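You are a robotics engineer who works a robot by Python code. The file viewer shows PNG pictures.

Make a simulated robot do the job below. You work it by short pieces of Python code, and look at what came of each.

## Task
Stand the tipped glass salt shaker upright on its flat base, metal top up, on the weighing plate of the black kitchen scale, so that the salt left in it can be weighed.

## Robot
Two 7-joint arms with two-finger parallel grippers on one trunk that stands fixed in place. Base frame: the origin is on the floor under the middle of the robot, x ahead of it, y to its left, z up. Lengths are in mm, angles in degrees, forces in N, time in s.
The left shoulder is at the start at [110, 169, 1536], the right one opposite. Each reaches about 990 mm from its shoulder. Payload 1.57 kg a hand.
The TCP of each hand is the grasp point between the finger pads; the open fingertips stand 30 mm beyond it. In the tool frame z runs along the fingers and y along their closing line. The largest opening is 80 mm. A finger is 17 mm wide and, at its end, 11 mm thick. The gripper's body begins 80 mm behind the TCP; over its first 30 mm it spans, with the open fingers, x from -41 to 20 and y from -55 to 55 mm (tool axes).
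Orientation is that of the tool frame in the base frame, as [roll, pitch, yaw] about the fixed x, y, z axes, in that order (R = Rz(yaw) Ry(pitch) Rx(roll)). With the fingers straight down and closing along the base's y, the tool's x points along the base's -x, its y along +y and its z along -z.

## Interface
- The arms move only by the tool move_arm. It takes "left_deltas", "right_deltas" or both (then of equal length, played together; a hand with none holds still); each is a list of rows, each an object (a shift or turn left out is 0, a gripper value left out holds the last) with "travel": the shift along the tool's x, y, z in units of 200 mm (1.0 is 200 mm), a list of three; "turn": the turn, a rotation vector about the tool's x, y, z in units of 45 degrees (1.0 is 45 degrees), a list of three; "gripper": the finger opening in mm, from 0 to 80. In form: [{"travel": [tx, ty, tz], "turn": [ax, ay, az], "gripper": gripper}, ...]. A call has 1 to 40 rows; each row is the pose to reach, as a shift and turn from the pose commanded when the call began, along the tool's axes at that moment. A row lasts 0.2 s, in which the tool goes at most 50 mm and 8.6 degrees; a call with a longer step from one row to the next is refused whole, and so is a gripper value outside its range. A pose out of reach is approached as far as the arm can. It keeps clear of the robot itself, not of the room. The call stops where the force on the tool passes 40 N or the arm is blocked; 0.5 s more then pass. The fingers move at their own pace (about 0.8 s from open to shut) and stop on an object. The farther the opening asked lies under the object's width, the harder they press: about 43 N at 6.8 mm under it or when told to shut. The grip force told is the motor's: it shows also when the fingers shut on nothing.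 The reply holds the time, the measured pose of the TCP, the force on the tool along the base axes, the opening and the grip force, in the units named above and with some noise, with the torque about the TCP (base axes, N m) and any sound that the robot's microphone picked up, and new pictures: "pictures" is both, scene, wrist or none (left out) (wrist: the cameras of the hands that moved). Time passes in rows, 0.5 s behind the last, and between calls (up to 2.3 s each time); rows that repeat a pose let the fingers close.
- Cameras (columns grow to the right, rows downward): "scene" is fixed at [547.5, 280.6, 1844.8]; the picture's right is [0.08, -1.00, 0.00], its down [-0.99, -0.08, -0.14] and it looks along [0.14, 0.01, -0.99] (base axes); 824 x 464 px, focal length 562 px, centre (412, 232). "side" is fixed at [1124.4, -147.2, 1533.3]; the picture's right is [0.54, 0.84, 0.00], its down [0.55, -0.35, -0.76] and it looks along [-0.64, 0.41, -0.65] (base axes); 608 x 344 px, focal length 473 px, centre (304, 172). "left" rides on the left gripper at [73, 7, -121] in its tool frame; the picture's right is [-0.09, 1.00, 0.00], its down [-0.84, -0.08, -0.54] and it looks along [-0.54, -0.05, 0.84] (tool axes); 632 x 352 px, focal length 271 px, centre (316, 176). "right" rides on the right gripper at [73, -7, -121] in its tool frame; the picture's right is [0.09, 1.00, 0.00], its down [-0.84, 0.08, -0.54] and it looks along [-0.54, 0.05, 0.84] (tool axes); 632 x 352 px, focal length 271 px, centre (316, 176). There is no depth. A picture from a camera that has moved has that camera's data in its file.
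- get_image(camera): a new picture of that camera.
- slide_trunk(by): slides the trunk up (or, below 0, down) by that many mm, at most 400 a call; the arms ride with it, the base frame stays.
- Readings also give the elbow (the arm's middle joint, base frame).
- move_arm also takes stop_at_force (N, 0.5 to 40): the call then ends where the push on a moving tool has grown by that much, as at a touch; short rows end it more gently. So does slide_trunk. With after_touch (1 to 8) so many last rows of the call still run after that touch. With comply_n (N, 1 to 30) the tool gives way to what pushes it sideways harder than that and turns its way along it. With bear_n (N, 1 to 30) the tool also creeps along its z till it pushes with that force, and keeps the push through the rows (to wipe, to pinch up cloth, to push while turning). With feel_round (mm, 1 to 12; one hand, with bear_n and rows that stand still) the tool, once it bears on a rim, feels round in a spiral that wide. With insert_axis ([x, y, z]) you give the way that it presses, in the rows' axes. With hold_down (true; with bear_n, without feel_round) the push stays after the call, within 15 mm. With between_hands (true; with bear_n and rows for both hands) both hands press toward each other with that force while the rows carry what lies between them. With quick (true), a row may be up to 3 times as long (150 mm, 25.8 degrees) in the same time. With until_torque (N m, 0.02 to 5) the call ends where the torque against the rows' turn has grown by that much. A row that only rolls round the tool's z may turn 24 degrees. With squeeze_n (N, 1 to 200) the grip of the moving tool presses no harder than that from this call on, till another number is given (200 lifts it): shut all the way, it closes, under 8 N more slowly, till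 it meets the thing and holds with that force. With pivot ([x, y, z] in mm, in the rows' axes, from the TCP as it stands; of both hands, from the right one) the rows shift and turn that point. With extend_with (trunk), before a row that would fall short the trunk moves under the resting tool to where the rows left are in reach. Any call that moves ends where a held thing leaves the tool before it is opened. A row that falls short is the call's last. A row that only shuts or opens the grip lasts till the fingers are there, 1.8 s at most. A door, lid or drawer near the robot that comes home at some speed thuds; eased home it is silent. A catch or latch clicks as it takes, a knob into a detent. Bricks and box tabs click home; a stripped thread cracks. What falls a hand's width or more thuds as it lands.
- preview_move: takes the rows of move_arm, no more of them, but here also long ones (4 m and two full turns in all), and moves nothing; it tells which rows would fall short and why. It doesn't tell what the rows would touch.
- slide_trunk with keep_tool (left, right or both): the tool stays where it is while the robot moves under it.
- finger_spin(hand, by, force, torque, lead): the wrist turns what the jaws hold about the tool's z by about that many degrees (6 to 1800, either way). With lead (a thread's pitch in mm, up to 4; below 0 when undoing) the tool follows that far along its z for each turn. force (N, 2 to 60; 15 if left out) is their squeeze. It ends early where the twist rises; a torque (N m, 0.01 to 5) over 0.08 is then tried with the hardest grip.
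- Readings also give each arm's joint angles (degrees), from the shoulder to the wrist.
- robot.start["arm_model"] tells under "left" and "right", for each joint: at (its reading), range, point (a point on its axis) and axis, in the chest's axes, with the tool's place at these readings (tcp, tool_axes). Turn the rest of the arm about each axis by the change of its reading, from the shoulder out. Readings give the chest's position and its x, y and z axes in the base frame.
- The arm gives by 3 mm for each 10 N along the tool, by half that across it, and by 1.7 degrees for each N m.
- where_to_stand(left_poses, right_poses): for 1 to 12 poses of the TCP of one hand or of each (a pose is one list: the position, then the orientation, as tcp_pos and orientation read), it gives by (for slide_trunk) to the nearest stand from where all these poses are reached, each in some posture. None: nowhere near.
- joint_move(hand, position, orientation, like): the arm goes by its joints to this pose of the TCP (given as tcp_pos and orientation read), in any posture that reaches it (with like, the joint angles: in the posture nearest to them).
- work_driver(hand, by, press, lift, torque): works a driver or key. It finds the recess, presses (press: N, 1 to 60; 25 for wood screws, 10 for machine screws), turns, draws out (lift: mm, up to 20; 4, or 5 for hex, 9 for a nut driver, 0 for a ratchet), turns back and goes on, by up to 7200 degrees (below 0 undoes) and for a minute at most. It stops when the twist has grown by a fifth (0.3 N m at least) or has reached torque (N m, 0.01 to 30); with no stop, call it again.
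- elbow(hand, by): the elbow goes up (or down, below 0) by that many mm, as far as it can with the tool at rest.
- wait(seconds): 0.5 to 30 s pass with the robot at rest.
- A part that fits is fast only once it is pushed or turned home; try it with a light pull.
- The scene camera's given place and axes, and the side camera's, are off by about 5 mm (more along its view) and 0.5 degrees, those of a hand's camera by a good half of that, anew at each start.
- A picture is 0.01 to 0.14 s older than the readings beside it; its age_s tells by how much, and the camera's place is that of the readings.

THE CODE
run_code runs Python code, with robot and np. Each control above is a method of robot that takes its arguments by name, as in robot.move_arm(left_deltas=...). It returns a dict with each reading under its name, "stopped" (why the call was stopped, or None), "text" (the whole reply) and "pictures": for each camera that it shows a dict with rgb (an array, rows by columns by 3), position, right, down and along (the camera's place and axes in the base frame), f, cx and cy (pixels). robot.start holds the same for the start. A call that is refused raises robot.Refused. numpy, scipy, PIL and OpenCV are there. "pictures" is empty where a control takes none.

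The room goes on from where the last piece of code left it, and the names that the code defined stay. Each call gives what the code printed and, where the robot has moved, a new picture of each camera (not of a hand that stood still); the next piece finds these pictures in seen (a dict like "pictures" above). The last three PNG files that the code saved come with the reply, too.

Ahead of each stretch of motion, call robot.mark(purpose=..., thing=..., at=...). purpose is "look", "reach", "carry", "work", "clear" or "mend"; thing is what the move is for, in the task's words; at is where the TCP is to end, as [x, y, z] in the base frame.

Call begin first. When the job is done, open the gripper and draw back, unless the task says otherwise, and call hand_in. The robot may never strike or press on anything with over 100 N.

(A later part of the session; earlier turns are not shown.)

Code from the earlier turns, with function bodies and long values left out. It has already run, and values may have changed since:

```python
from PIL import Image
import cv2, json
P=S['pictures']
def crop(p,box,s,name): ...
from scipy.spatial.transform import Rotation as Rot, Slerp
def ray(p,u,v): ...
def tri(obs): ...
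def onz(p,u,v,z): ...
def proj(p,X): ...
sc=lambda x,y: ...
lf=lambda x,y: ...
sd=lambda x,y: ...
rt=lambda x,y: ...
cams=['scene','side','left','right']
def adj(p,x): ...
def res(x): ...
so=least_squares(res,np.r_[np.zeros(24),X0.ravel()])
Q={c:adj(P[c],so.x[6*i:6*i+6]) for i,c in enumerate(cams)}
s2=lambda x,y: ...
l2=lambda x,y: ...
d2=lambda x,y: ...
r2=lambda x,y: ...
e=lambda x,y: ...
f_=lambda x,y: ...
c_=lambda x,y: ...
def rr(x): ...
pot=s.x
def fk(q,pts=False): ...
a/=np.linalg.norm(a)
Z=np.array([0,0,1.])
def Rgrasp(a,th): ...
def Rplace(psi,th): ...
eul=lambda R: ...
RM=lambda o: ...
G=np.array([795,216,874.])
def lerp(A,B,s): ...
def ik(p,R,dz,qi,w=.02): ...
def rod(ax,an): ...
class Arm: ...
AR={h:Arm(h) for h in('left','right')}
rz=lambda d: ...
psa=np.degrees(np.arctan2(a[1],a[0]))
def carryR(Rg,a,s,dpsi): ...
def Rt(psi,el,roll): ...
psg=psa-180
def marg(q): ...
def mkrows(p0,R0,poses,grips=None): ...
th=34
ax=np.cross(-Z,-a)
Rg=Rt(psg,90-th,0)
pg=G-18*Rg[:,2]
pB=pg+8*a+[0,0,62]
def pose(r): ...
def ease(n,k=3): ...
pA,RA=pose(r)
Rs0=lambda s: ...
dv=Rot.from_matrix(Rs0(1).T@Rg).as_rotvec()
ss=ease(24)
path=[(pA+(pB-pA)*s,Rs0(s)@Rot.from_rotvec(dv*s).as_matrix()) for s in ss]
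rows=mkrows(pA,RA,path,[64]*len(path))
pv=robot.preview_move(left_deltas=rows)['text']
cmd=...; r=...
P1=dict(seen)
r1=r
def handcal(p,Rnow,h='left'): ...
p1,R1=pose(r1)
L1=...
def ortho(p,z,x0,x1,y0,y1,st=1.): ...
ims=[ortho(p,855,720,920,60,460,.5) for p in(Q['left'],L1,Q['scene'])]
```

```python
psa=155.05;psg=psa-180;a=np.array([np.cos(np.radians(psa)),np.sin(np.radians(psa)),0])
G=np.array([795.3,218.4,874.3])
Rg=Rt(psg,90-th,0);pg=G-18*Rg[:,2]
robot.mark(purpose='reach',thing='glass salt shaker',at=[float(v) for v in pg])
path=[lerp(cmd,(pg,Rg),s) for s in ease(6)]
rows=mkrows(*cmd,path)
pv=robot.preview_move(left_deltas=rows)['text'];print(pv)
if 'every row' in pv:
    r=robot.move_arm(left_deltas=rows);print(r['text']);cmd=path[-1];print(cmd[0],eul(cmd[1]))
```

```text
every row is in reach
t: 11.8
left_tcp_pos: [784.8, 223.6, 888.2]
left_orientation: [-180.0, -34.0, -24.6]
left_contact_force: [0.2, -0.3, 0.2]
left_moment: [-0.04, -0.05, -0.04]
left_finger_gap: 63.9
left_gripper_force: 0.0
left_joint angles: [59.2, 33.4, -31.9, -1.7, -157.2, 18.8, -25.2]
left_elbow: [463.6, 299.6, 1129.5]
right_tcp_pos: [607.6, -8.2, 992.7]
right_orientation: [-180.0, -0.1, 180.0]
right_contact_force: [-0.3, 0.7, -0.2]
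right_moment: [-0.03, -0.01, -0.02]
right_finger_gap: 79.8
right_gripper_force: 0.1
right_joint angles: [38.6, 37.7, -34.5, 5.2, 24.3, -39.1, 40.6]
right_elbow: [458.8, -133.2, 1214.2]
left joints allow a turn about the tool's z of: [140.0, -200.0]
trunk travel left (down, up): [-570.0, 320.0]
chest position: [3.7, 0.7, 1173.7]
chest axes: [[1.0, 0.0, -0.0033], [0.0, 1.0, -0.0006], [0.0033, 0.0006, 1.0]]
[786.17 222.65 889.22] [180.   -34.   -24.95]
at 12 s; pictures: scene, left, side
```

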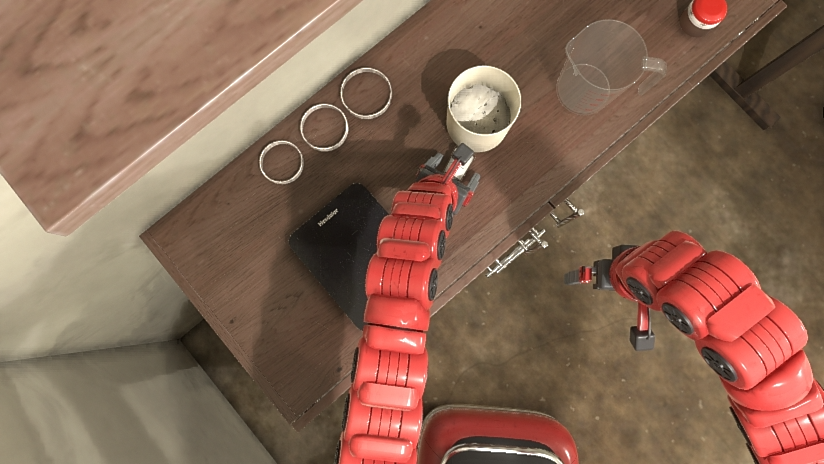

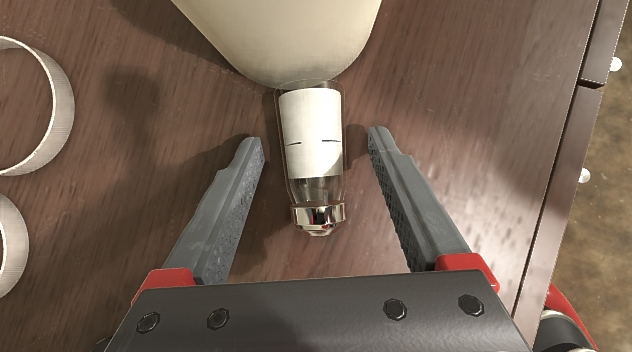

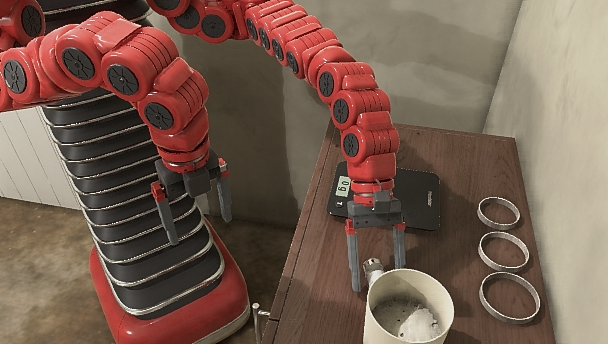

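```python
P2=dict(seen);r2_=r
r=robot.move_arm(left_deltas=[{'gripper':0}],squeeze_n=30);print(r['text'])
P3={c:robot.get_image(camera=c)['pictures'][c] for c in('left','right')};r3=r
crop(P2['left'],(250,65,380,250),6,'a.png');crop(P3['left'],(250,65,380,250),6,'b.png')
PLb=np.array([638,379,873.])
pL=pg+16*a+[0,0,45]
for psi in(-40,-46,-52,-58):
    Rp=Rt(psi,th-2.4,180);pp=PLb+[0,0,38]-18*Rp[:,2]
    p2=[(pg+6*a+[0,0,8],Rg),(pL,Rg)]+[lerp((pL,Rg),(pp+[0,0,25],Rp),s) for s in np.linspace(0,1,21)[1:]]+[(pp,Rp),(pp-60*Rp[:,2],Rp),(pp-90*Rp[:,2]+[0,0,40],Rp)]
    print(psi,robot.preview_move(left_deltas=mkrows(*cmd,p2))['text'])
```

```text
t: 13.2
left_tcp_pos: [786.0, 223.7, 889.0]
left_orientation: [179.7, -34.2, -25.0]
left_contact_force: [-1.1, -0.3, 1.5]
left_mean force: [-0.07, -0.16, 0.55]
left_moment: [-0.06, -0.03, -0.02]
left_finger_gap: 37.9
left_gripper_force: 27.5
left_joint angles: [58.7, 33.1, -31.3, -1.5, -157.3, 19.0, -26.2]
left_elbow: [463.5, 298.6, 1131.3]
right_tcp_pos: [607.5, -8.5, 992.7]
right_orientation: [-180.0, -0.1, 180.0]
right_contact_force: [-0.4, 0.0, -0.3]
right_mean force: [0.11, 0.04, 0.09]
right_moment: [-0.02, 0.01, -0.01]
right_finger_gap: 79.8
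right_gripper_force: 0.0
right_joint angles: [38.5, 37.7, -34.5, 5.2, 24.3, -39.1, 40.5]
right_elbow: [458.8, -133.2, 1214.2]
left joints allow a turn about the tool's z of: [140.0, -200.0]
trunk travel left (down, up): [-570.0, 320.0]
chest position: [3.5, 0.5, 1173.7]
chest axes: [[1.0, 0.0, -0.0031], [0.0, 1.0, -0.0005], [0.0031, 0.0005, 1.0]]
-40 every row is in reach
-46 every row is in reach
-52 every row is in reach
-58 every row is in reach
at 13 s; pictures: scene, left, side, a.png, b.png
```

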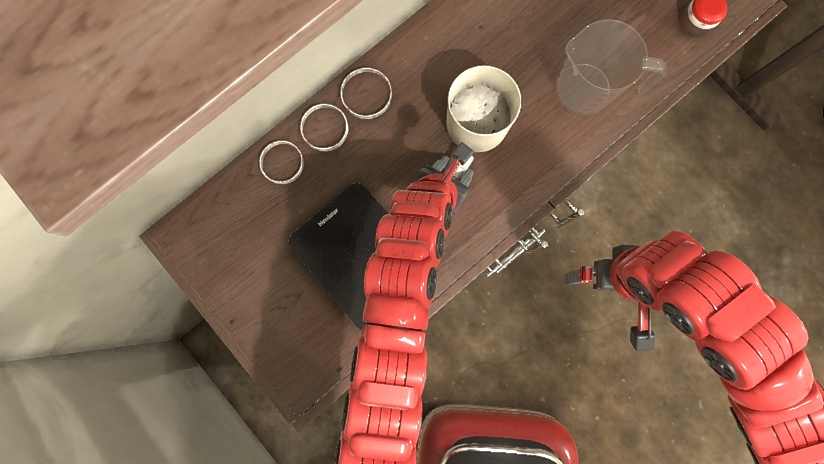

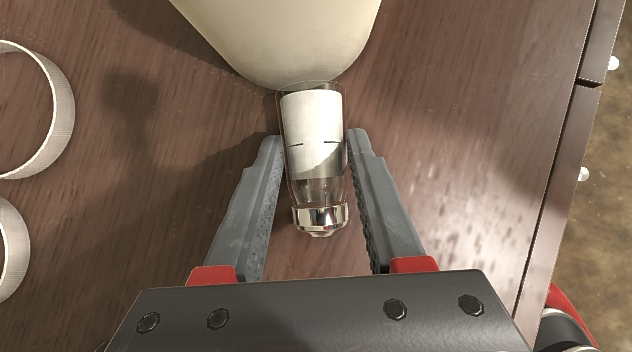

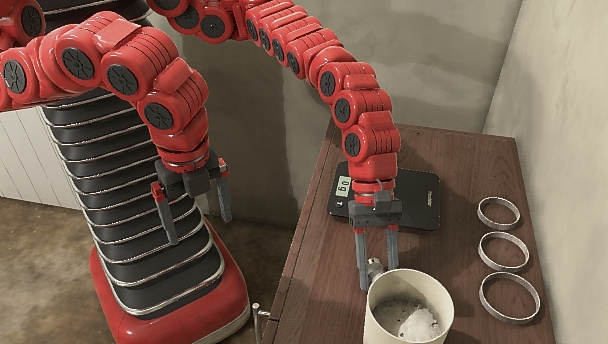

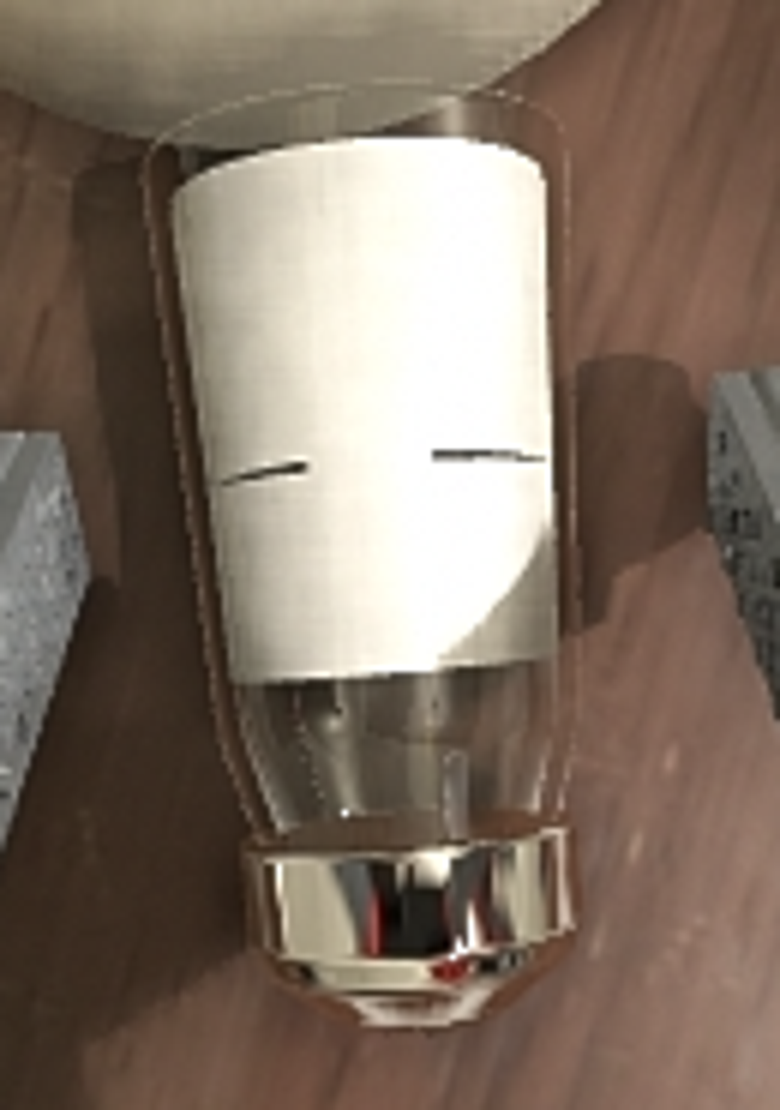

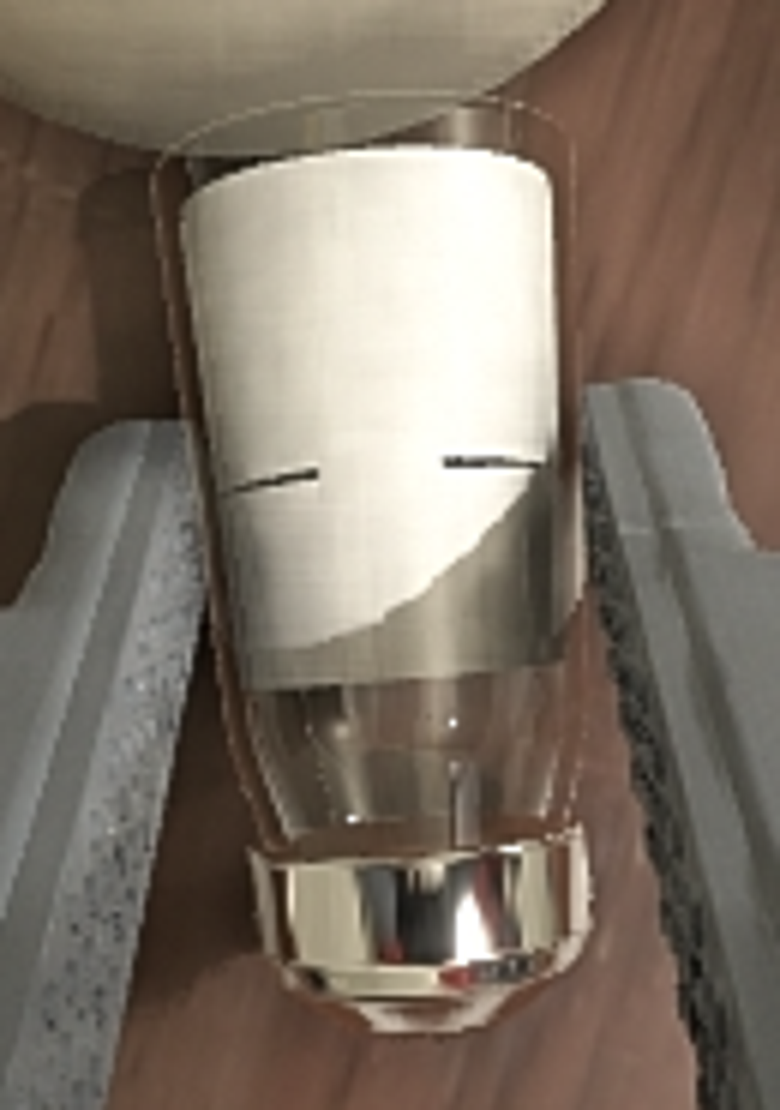

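```python
psi=-50;eps=2.4
Rp=Rt(psi,th-eps,180);pp=PLb+[0,0,38]-18*Rp[:,2];pU=pp+[0,0,18]
ctrl=[pg,pg+25*a+[0,0,85],pU+[20,-20,45],pU]
bez=lambda s:(1-s)**3*ctrl[0]+3*s*(1-s)**2*ctrl[1]+3*s*s*(1-s)*ctrl[2]+s**3*ctrl[3]
n=30;sp=ease(n,2);sr=np.r_[np.zeros(4),ease(n-4,4)]
path=[(bez(s),lerp((pg,Rg),(pp,Rp),t)[1]) for s,t in zip(sp,sr)]
at=Rp.T@Z;u1=np.array([0,1,0.]);u2=np.cross(at,u1)
an=np.linspace(0,2*np.pi,24,endpoint=False)
shk=np.vstack([np.array([0,0,18.])+at*h+rr_*(np.outer(np.cos(an),u1)+np.outer(np.sin(an),u2)) for h,rr_ in((-38,20.5),(15,18.3),(45,16))])
hand=np.array([[x,y,z] for x,ys,z in[(-41,55,-80),(20,55,-80),(95,28,-105),(95,28,-140),(8,30,30),(-8,30,30)] for y in(-ys,ys)])
last=cmd
for p,R in path:
    X=p+shk@R.T;H=p+hand@R.T;Al=np.vstack([X,H])
    dp=np.hypot(np.maximum(np.linalg.norm(Al[:,:2]-pot[:2],axis=1)-pot[3],0),np.maximum(Al[:,2]-pot[2],0)).min()
    print(p.round(),'shk z',X[:,2].min().round(),'hand z',H[:,2].min().round(),'pot',dp.round(),'elev',np.degrees(np.arcsin(min(1,(R@at)[2]))).round(),'step',np.linalg.norm(p-last[0]).round(),np.degrees(Rot.from_matrix(last[1].T@R).magnitude()).round(1));last=(p,R)
rows=mkrows(*cmd,path)
print(robot.preview_move(left_deltas=mkrows(*cmd,path+[(pp-[0,0,8],Rp),(pp-60*Rp[:,2],Rp),(pp-90*Rp[:,2]+[0,0,40],Rp)]))['text'])
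```

```text
[785. 223. 894.] shk z 860.0 hand z 864.0 pot 6.0 elev -2.0 step 5.0 0.0
[782. 225. 902.] shk z 868.0 hand z 872.0 pot 10.0 elev -2.0 step 9.0 0.0
[778. 228. 910.] shk z 876.0 hand z 880.0 pot 14.0 elev -2.0 step 9.0 0.0
[774. 232. 917.] shk z 883.0 hand z 887.0 pot 19.0 elev -2.0 step 9.0 0.0
[770. 236. 923.] shk z 889.0 hand z 893.0 pot 25.0 elev -2.0 step 9.0 1.8
[765. 241. 930.] shk z 895.0 hand z 898.0 pot 32.0 elev -1.0 step 9.0 3.5
[759. 246. 935.] shk z 900.0 hand z 902.0 pot 39.0 elev -0.0 step 10.0 5.3
[753. 252. 940.] shk z 903.0 hand z 905.0 pot 45.0 elev 2.0 step 10.0 7.1
[747. 258. 945.] shk z 907.0 hand z 907.0 pot 52.0 elev 4.0 step 10.0 7.1
[741. 265. 949.] shk z 909.0 hand z 910.0 pot 61.0 elev 7.0 step 10.0 7.1
[734. 272. 953.] shk z 911.0 hand z 912.0 pot 70.0 elev 10.0 step 10.0 7.1
[727. 280. 956.] shk z 912.0 hand z 914.0 pot 80.0 elev 13.0 step 11.0 7.1
[720. 287. 959.] shk z 913.0 hand z 916.0 pot 91.0 elev 17.0 step 11.0 7.1
[713. 295. 961.] shk z 914.0 hand z 919.0 pot 102.0 elev 21.0 step 11.0 7.1
[706. 303. 963.] shk z 914.0 hand z 921.0 pot 114.0 elev 25.0 step 11.0 7.1
[699. 311. 964.] shk z 913.0 hand z 921.0 pot 125.0 elev 29.0 step 11.0 7.1
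[692. 319. 965.] shk z 913.0 hand z 922.0 pot 137.0 elev 33.0 step 11.0 7.1
[685. 327. 965.] shk z 912.0 hand z 922.0 pot 149.0 elev 38.0 step 10.0 7.1
[678. 334. 965.] shk z 911.0 hand z 923.0 pot 160.0 elev 42.0 step 10.0 7.1
[672. 342. 964.] shk z 910.0 hand z 923.0 pot 170.0 elev 47.0 step 10.0 7.1
[666. 349. 963.] shk z 909.0 hand z 923.0 pot 179.0 elev 52.0 step 10.0 7.1
[660. 356. 962.] shk z 907.0 hand z 923.0 pot 188.0 elev 57.0 step 9.0 7.1
[654. 362. 960.] shk z 906.0 hand z 923.0 pot 196.0 elev 62.0 step 9.0 7.1
[649. 368. 958.] shk z 904.0 hand z 923.0 pot 205.0 elev 67.0 step 8.0 7.1
[644. 374. 955.] shk z 902.0 hand z 923.0 pot 214.0 elev 72.0 step 8.0 7.1
[639. 379. 952.] shk z 900.0 hand z 922.0 pot 222.0 elev 77.0 step 7.0 7.1
[635. 383. 949.] shk z 899.0 hand z 922.0 pot 229.0 elev 82.0 step 7.0 7.1
[632. 387. 945.] shk z 896.0 hand z 920.0 pot 235.0 elev 86.0 step 6.0 5.3
[629. 390. 941.] shk z 893.0 hand z 915.0 pot 240.0 elev 89.0 step 6.0 3.5
[628. 391. 938.] shk z 891.0 hand z 913.0 pot 241.0 elev 90.0 step 3.0 1.8
every row is in reach
at 13 s; pictures: scene, side
```

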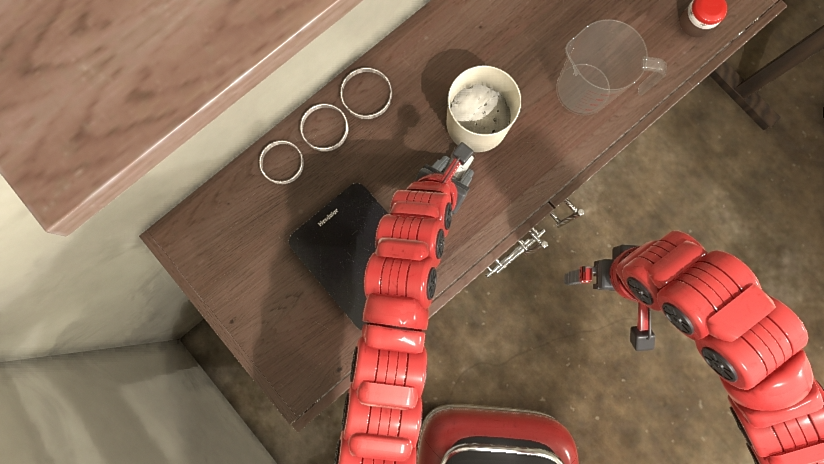

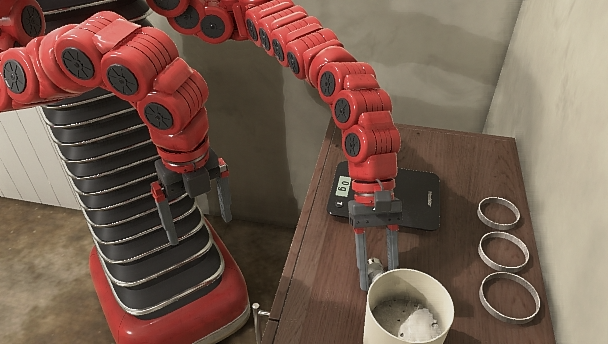

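```python
robot.mark(purpose='carry',thing='glass salt shaker',at=[float(v) for v in pp])
r=robot.move_arm(left_deltas=rows);print(r['text']);cmd=path[-1];print(cmd[0],eul(cmd[1]))
P4={c:robot.get_image(camera=c)['pictures'][c] for c in('left','right','side','scene')};r4=r
crop(P4['left'],(250,65,380,250),6,'a.png');crop(P4['side'],(335,110,455,230),8,'b.png');crop(P4['scene'],(290,190,420,320),7,'c.png')
```

```text
t: 20.0
left_tcp_pos: [627.0, 391.0, 938.6]
left_orientation: [179.7, 58.2, 129.6]
left_contact_force: [0.7, -0.7, -1.4]
left_moment: [0.01, 0.04, 0.0]
left_finger_gap: 37.9
left_gripper_force: 27.8
left_joint angles: [98.6, 31.8, -33.5, -1.5, -116.6, 27.1, 90.6]
left_elbow: [307.2, 479.8, 1103.5]
right_tcp_pos: [607.3, -7.2, 993.5]
right_orientation: [-179.9, -0.1, 180.0]
right_contact_force: [-0.1, -0.4, 0.5]
right_moment: [0.01, 0.02, -0.01]
right_finger_gap: 79.8
right_gripper_force: 0.0
right_joint angles: [38.1, 37.7, -34.2, 5.3, 24.4, -39.3, 40.5]
right_elbow: [458.9, -134.2, 1213.8]
left joints allow a turn about the tool's z of: [280.0, -90.0]
trunk travel left (down, up): [-570.0, 320.0]
chest position: [3.5, 1.8, 1170.2]
chest axes: [[1.0, 0.0, -0.0029], [0.0, 1.0, -0.0013], [0.0029, 0.0013, 1.0]]
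[628.15 390.74 938.43] [-180.    58.4  130. ]
at 20 s; pictures: scene, left, side, a.png, b.png, c.png
```

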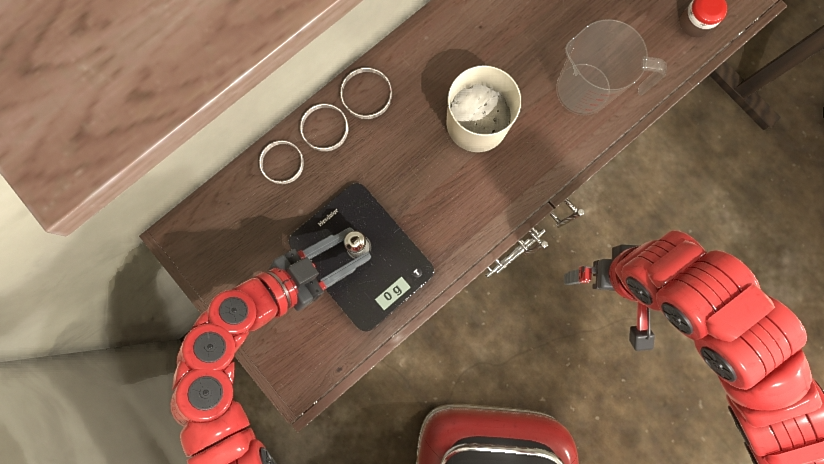

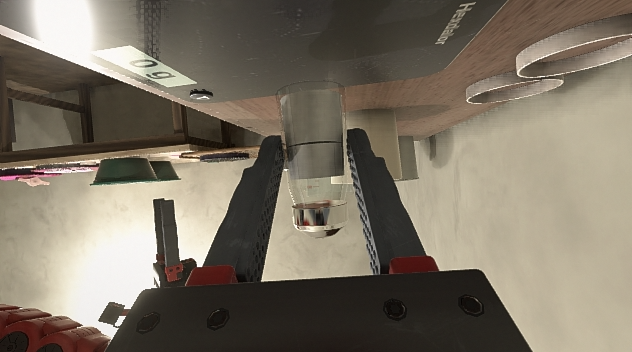

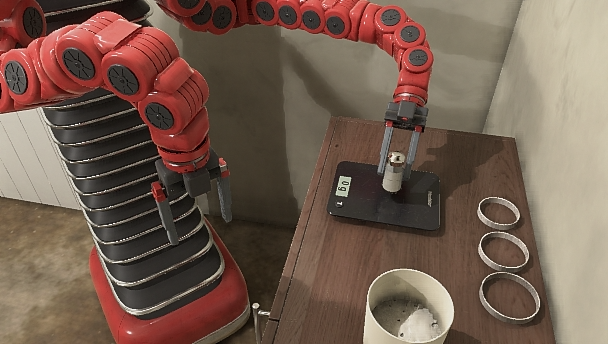

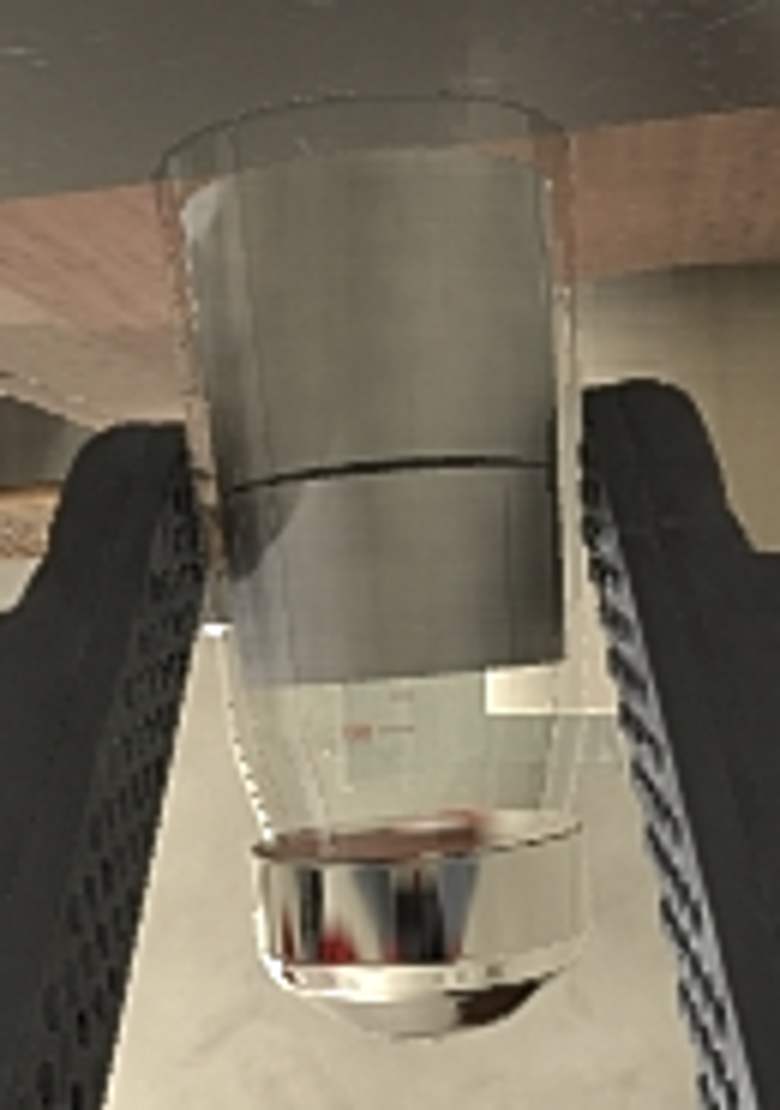

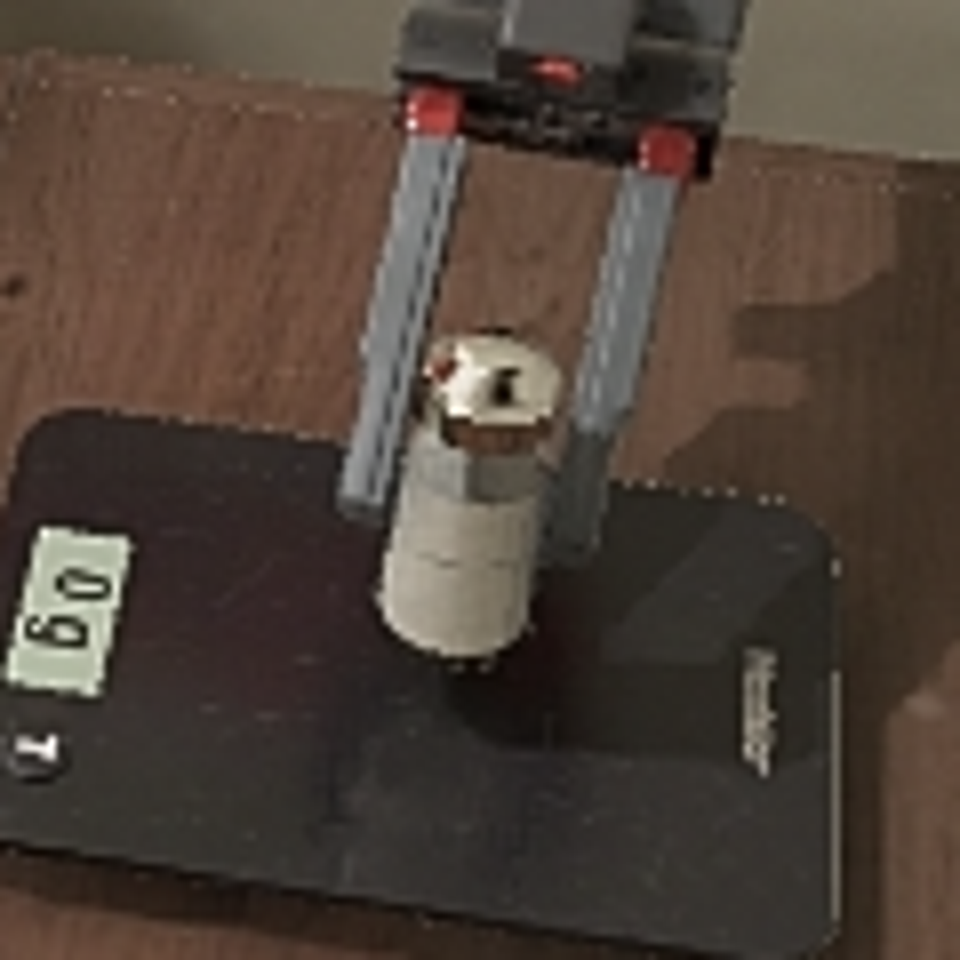

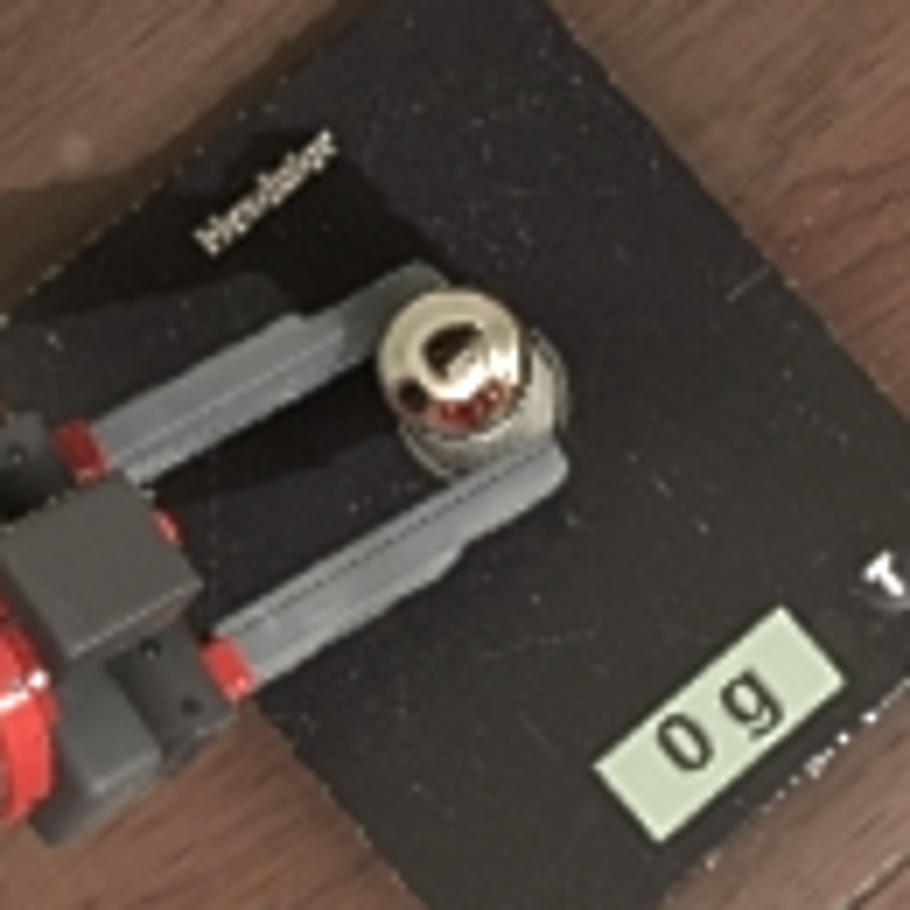

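```python
p4,R4=pose(r4);L4=handcal(P4['left'],R4)
l=lambda x,y:(L4,250+x/6,65+y/6); d=lambda x,y:(Q['side'],335+x/8,110+y/8); s_=lambda x,y:(Q['scene'],290+x/7,190+y/7)
top,e1=tri([l(428,952),d(492,385),s_(454,360)]);bot,e2=tri([l(364,150),d(455,603),s_(483,402)])
print(top,e1,bot,e2,np.degrees((top-bot)[:2]/(top-bot)[2]))
print('scene only',onz(*s_(454,360),top[2]),onz(*s_(483,402),bot[2]))
print('plate pts in hand camera',proj(L4,so.x[24:].reshape(-1,3)[:6]))
```

```text
[642.34 371.21 971.94] [0.95 1.03 0.66] [639.62 374.04 893.62] [2.28 2.91 2.6 ] [ 1.99 -2.07]
scene only [642.41 371.88 971.94] [641.44 372.18 893.62]
plate pts in hand camera [[203.4   89.15]
 [172.89  92.44]
 [ 97.21  61.41]
 [138.86  56.79]
 [207.07 102.64]
 [450.27  35.54]]
at 20 s; pictures: none, as the robot has not moved
```

```python
Rq=Rt(psi,th-eps-1.0,180)
ds=[4,8,12,14.5,16.5,18,19.2,20.4,21.6,22.8,24,25,26]
path=[(cmd[0]-[0,0,dd],lerp(cmd,(pp,Rq),min(1,dd/12))[1]) for dd in ds]
robot.mark(purpose='carry',thing='glass salt shaker',at=[float(v) for v in cmd[0]-[0,0,20]])
r=robot.move_arm(left_deltas=mkrows(*cmd,path),stop_at_force=3);print(r['text'])
P5={c:robot.get_image(camera=c)['pictures'][c] for c in('left','side','scene')};r5=r
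crop(P5['left'],(250,45,380,250),5,'a.png');crop(P5['side'],(325,110,455,230),8,'b.png');crop(P5['scene'],(290,190,420,320),7,'c.png')
```

```text
t: 23.2
left_tcp_pos: [627.0, 389.1, 915.0]
left_orientation: [-179.7, 59.1, 130.5]
left_contact_force: [0.6, 0.8, -1.1]
left_moment: [0.01, -0.01, 0.06]
left_finger_gap: 37.9
left_gripper_force: 27.7
left_joint angles: [98.5, 30.9, -33.3, -2.2, -117.4, 26.4, 87.3]
left_elbow: [311.2, 479.1, 1092.4]
right_tcp_pos: [607.4, -7.1, 993.5]
right_orientation: [-179.9, -0.1, 180.0]
right_contact_force: [0.0, -0.7, 0.7]
right_moment: [0.02, 0.0, 0.01]
right_finger_gap: 79.8
right_gripper_force: 0.1
right_joint angles: [38.1, 37.7, -34.2, 5.3, 24.4, -39.3, 40.5]
right_elbow: [458.9, -134.2, 1213.8]
left joints allow a turn about the tool's z of: [280.0, -100.0]
trunk travel left (down, up): [-569.0, 321.0]
chest position: [3.5, 1.8, 1170.1]
chest axes: [[1.0, 0.0, -0.0029], [0.0, 1.0, -0.0013], [0.0029, 0.0013, 1.0]]
stopped in row 13 (left hand): the force on the tool changed by as much as was asked; the commanded pose now lies on the row's line, as far along as the tool got
at 23 s; pictures: scene, left, side, a.png, b.png, c.png
```

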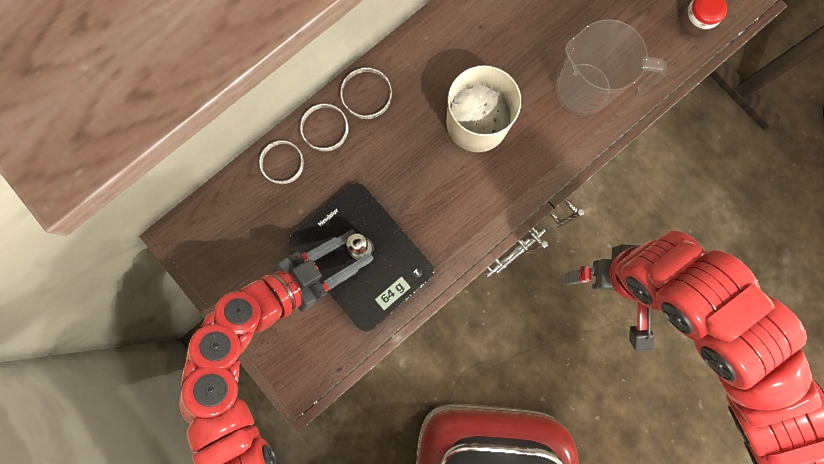

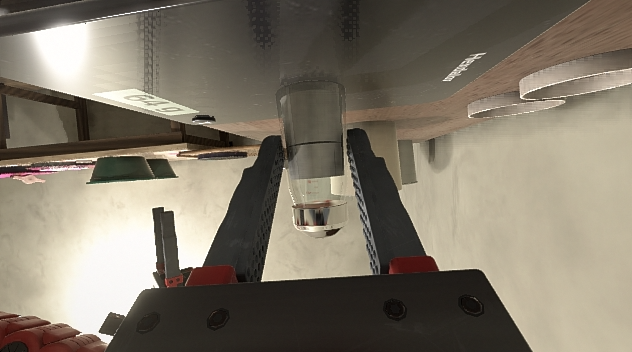

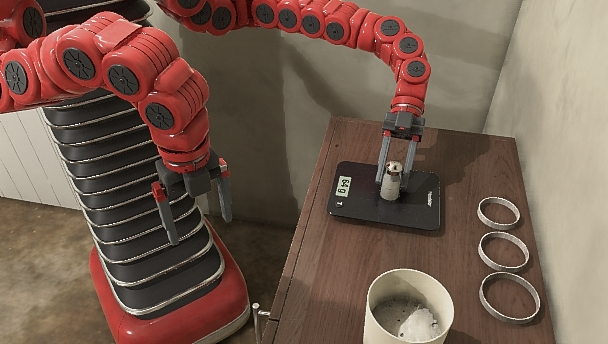

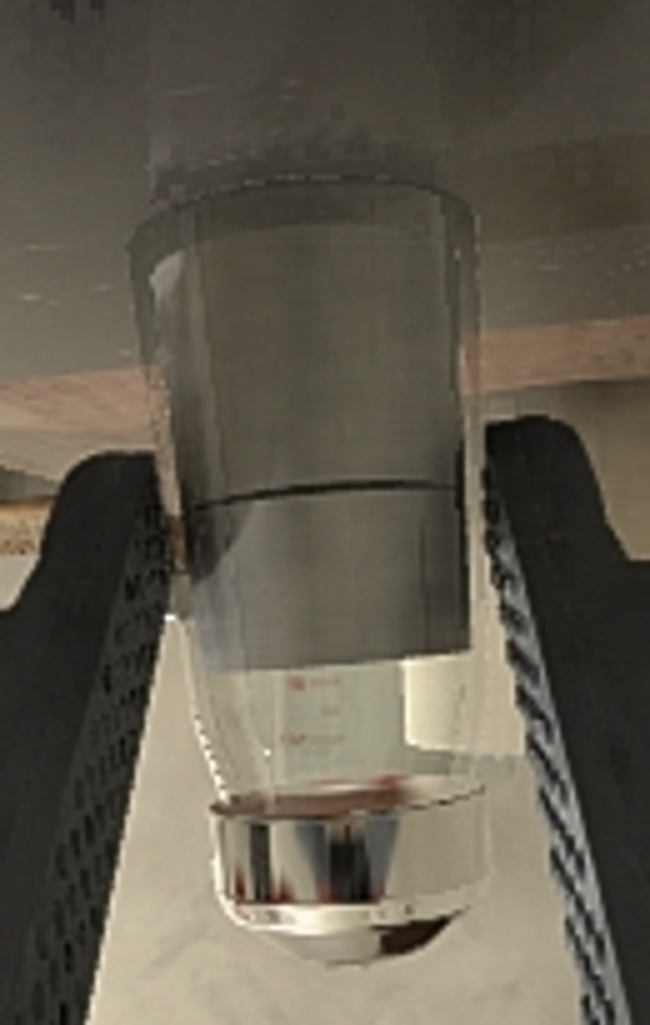

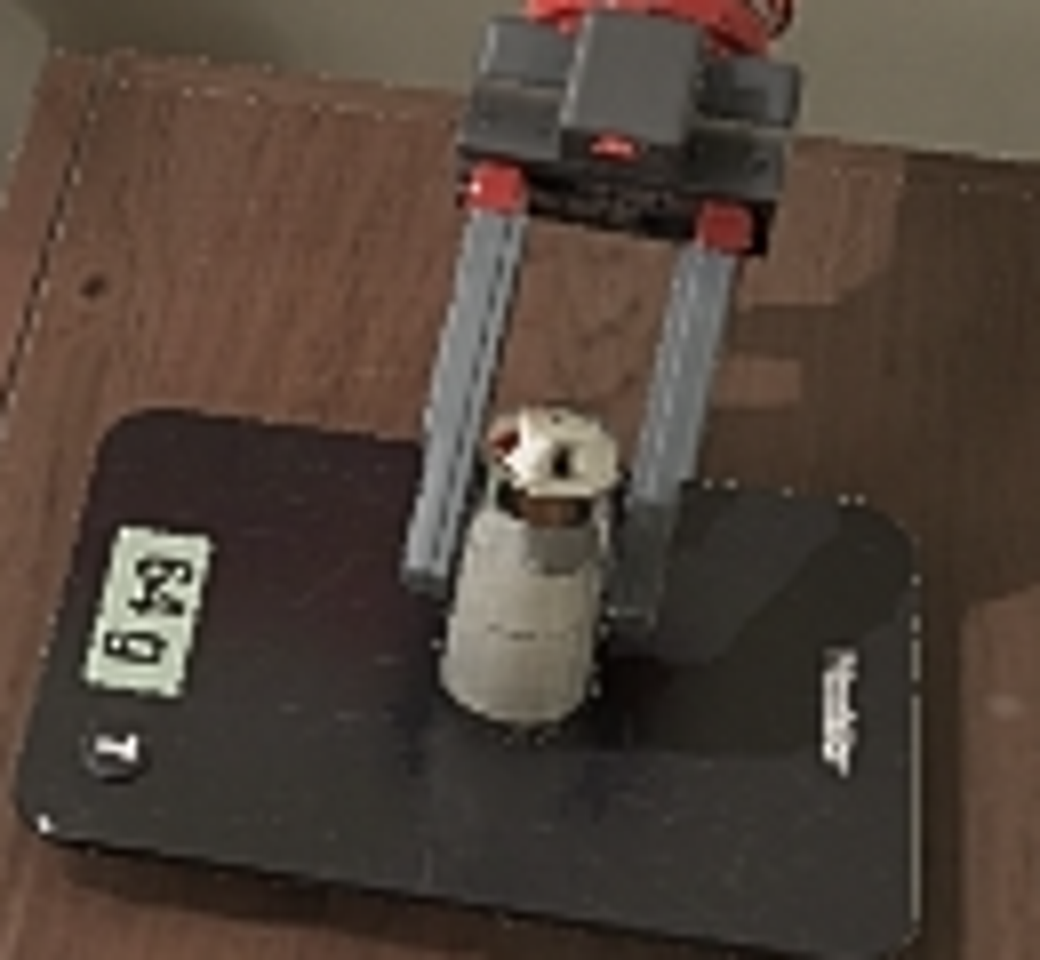

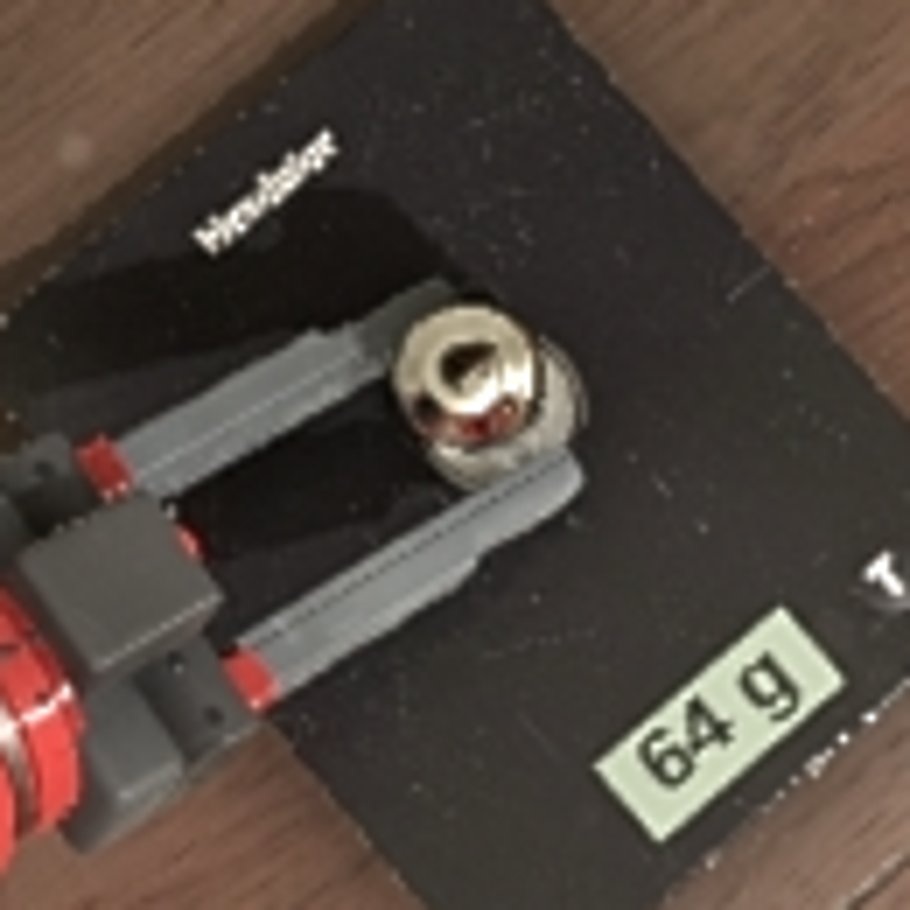

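```python
cmd=pose(r5);zt=cmd[1][:,2]
path=[cmd]+[(cmd[0]-100*s*zt+np.array([0,0,35])*s*s,cmd[1]) for s in ease(7)]
rows=mkrows(*cmd,path,[70]*len(path));rows[0]={'gripper':70}
pv=robot.preview_move(left_deltas=rows)['text'];print(pv)
if 'every row' in pv:
    robot.mark(purpose='clear',thing='glass salt shaker',at=[float(v) for v in path[-1][0]])
    r=robot.move_arm(left_deltas=rows);print(r['text'])
    P6={c:robot.get_image(camera=c)['pictures'][c] for c in('left','side','scene')}
    crop(P6['side'],(325,110,455,240),7,'b.png');crop(P6['scene'],(280,170,440,335),6,'c.png')
    Image.fromarray(np.hstack([np.asarray(p['scene']['rgb'])[50:340,250:540] for p in(P,P6)]).astype(np.uint8)).resize((1160,580),Image.BICUBIC).save('a.png')
```

```text
every row is in reach
t: 25.7
left_tcp_pos: [571.0, 457.3, 1001.8]
left_orientation: [179.7, 59.4, 129.8]
left_contact_force: [-0.9, 0.2, -0.8]
left_moment: [0.01, 0.0, -0.04]
left_finger_gap: 70.2
left_gripper_force: 0.1
left_joint angles: [102.5, 31.2, -29.3, 1.8, -116.9, 32.5, 95.8]
left_elbow: [264.1, 517.3, 1124.5]
right_tcp_pos: [607.4, -7.2, 993.5]
right_orientation: [-179.9, -0.1, 180.0]
right_contact_force: [0.4, 0.8, -0.4]
right_moment: [0.03, -0.02, -0.01]
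right_finger_gap: 79.8
right_gripper_force: 0.1
right_joint angles: [38.6, 37.7, -34.6, 5.1, 24.2, -38.9, 40.4]
right_elbow: [456.9, -132.3, 1218.6]
left joints allow a turn about the tool's z of: [280.0, -90.0]
trunk travel left (down, up): [-569.0, 321.0]
chest position: [2.8, 2.1, 1175.7]
chest axes: [[1.0, 0.0, -0.0026], [0.0, 1.0, -0.0013], [0.0026, 0.0013, 1.0]]
at 26 s; pictures: scene, left, side, b.png, c.png, a.png
```

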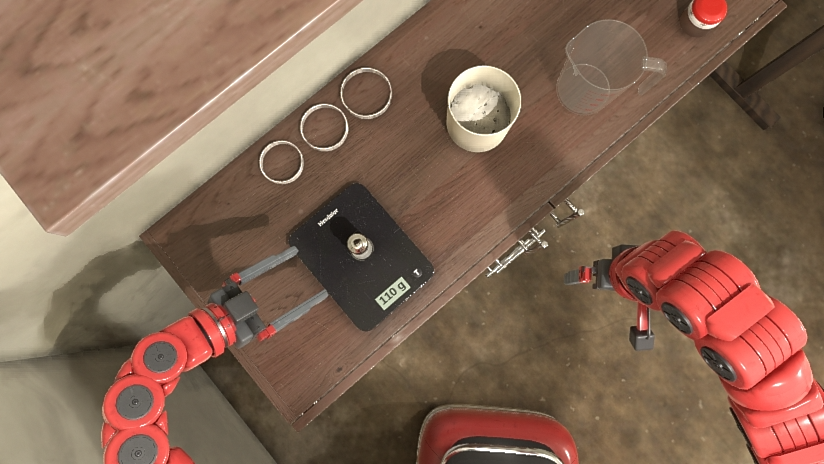

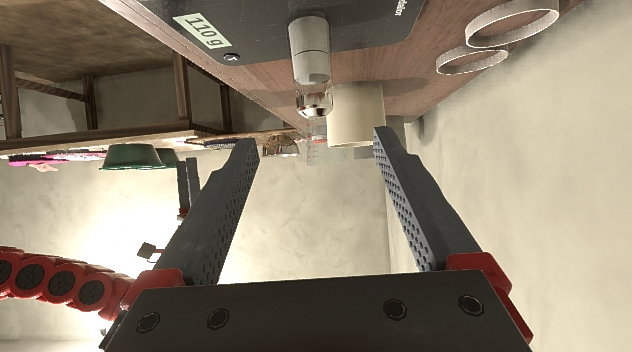

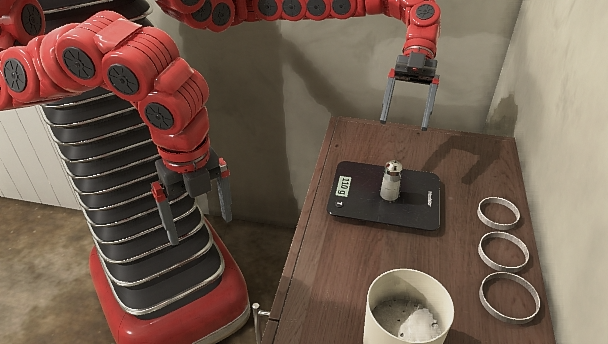

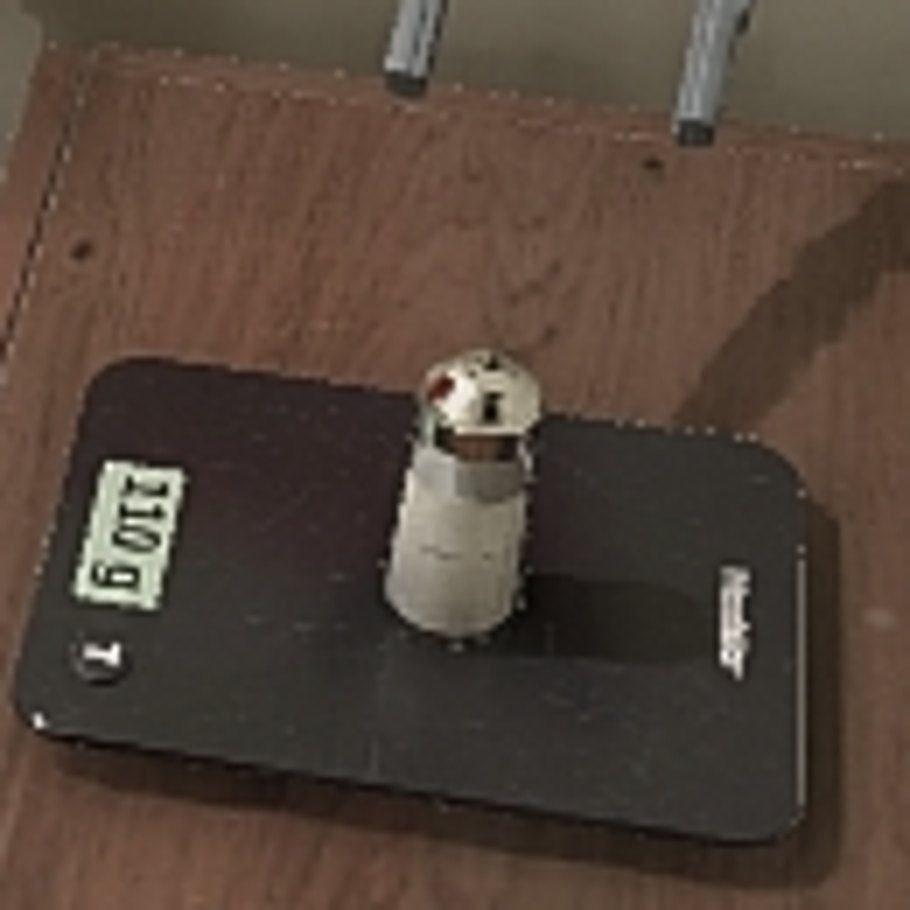

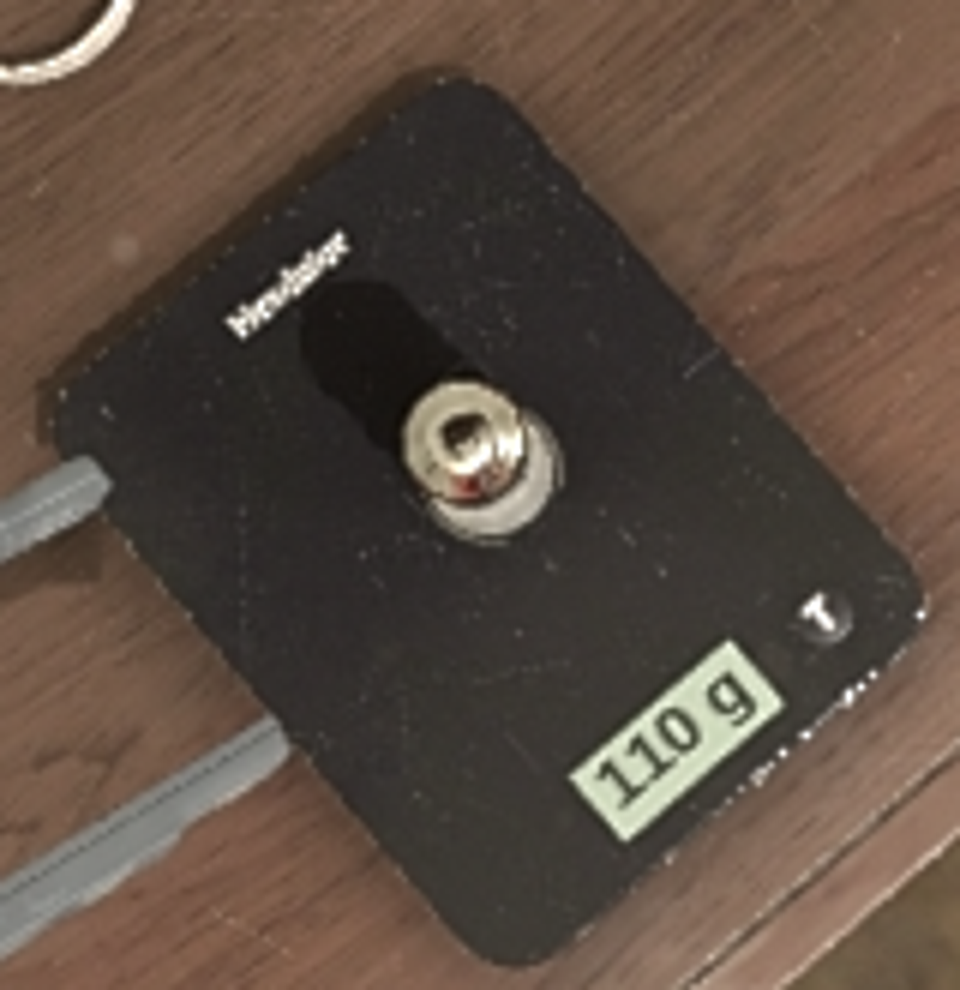

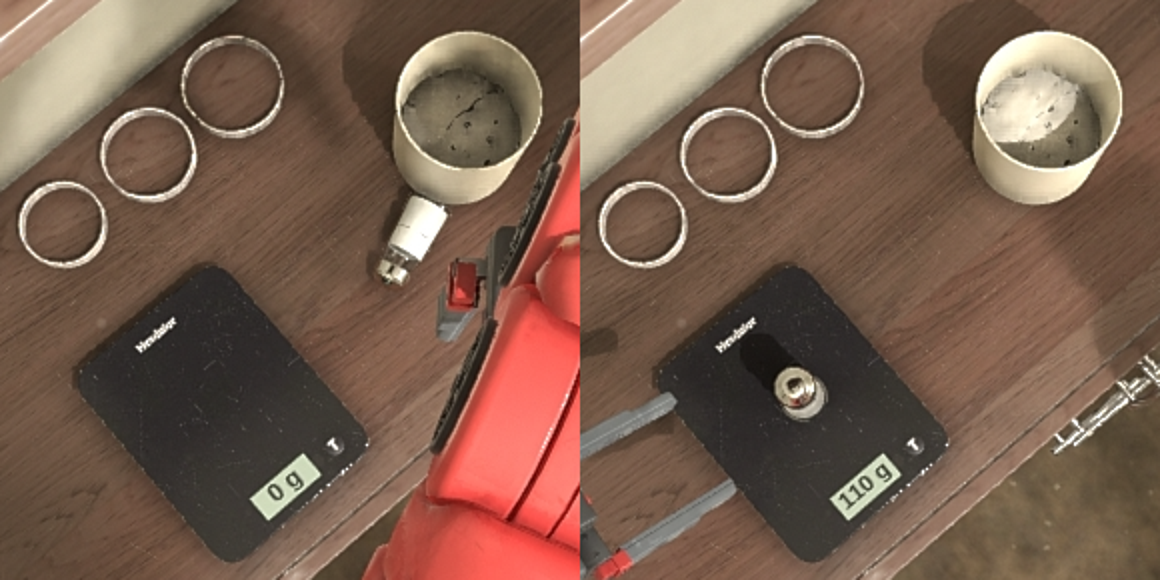

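Request:
hand_in()

```text
Handed in.
```

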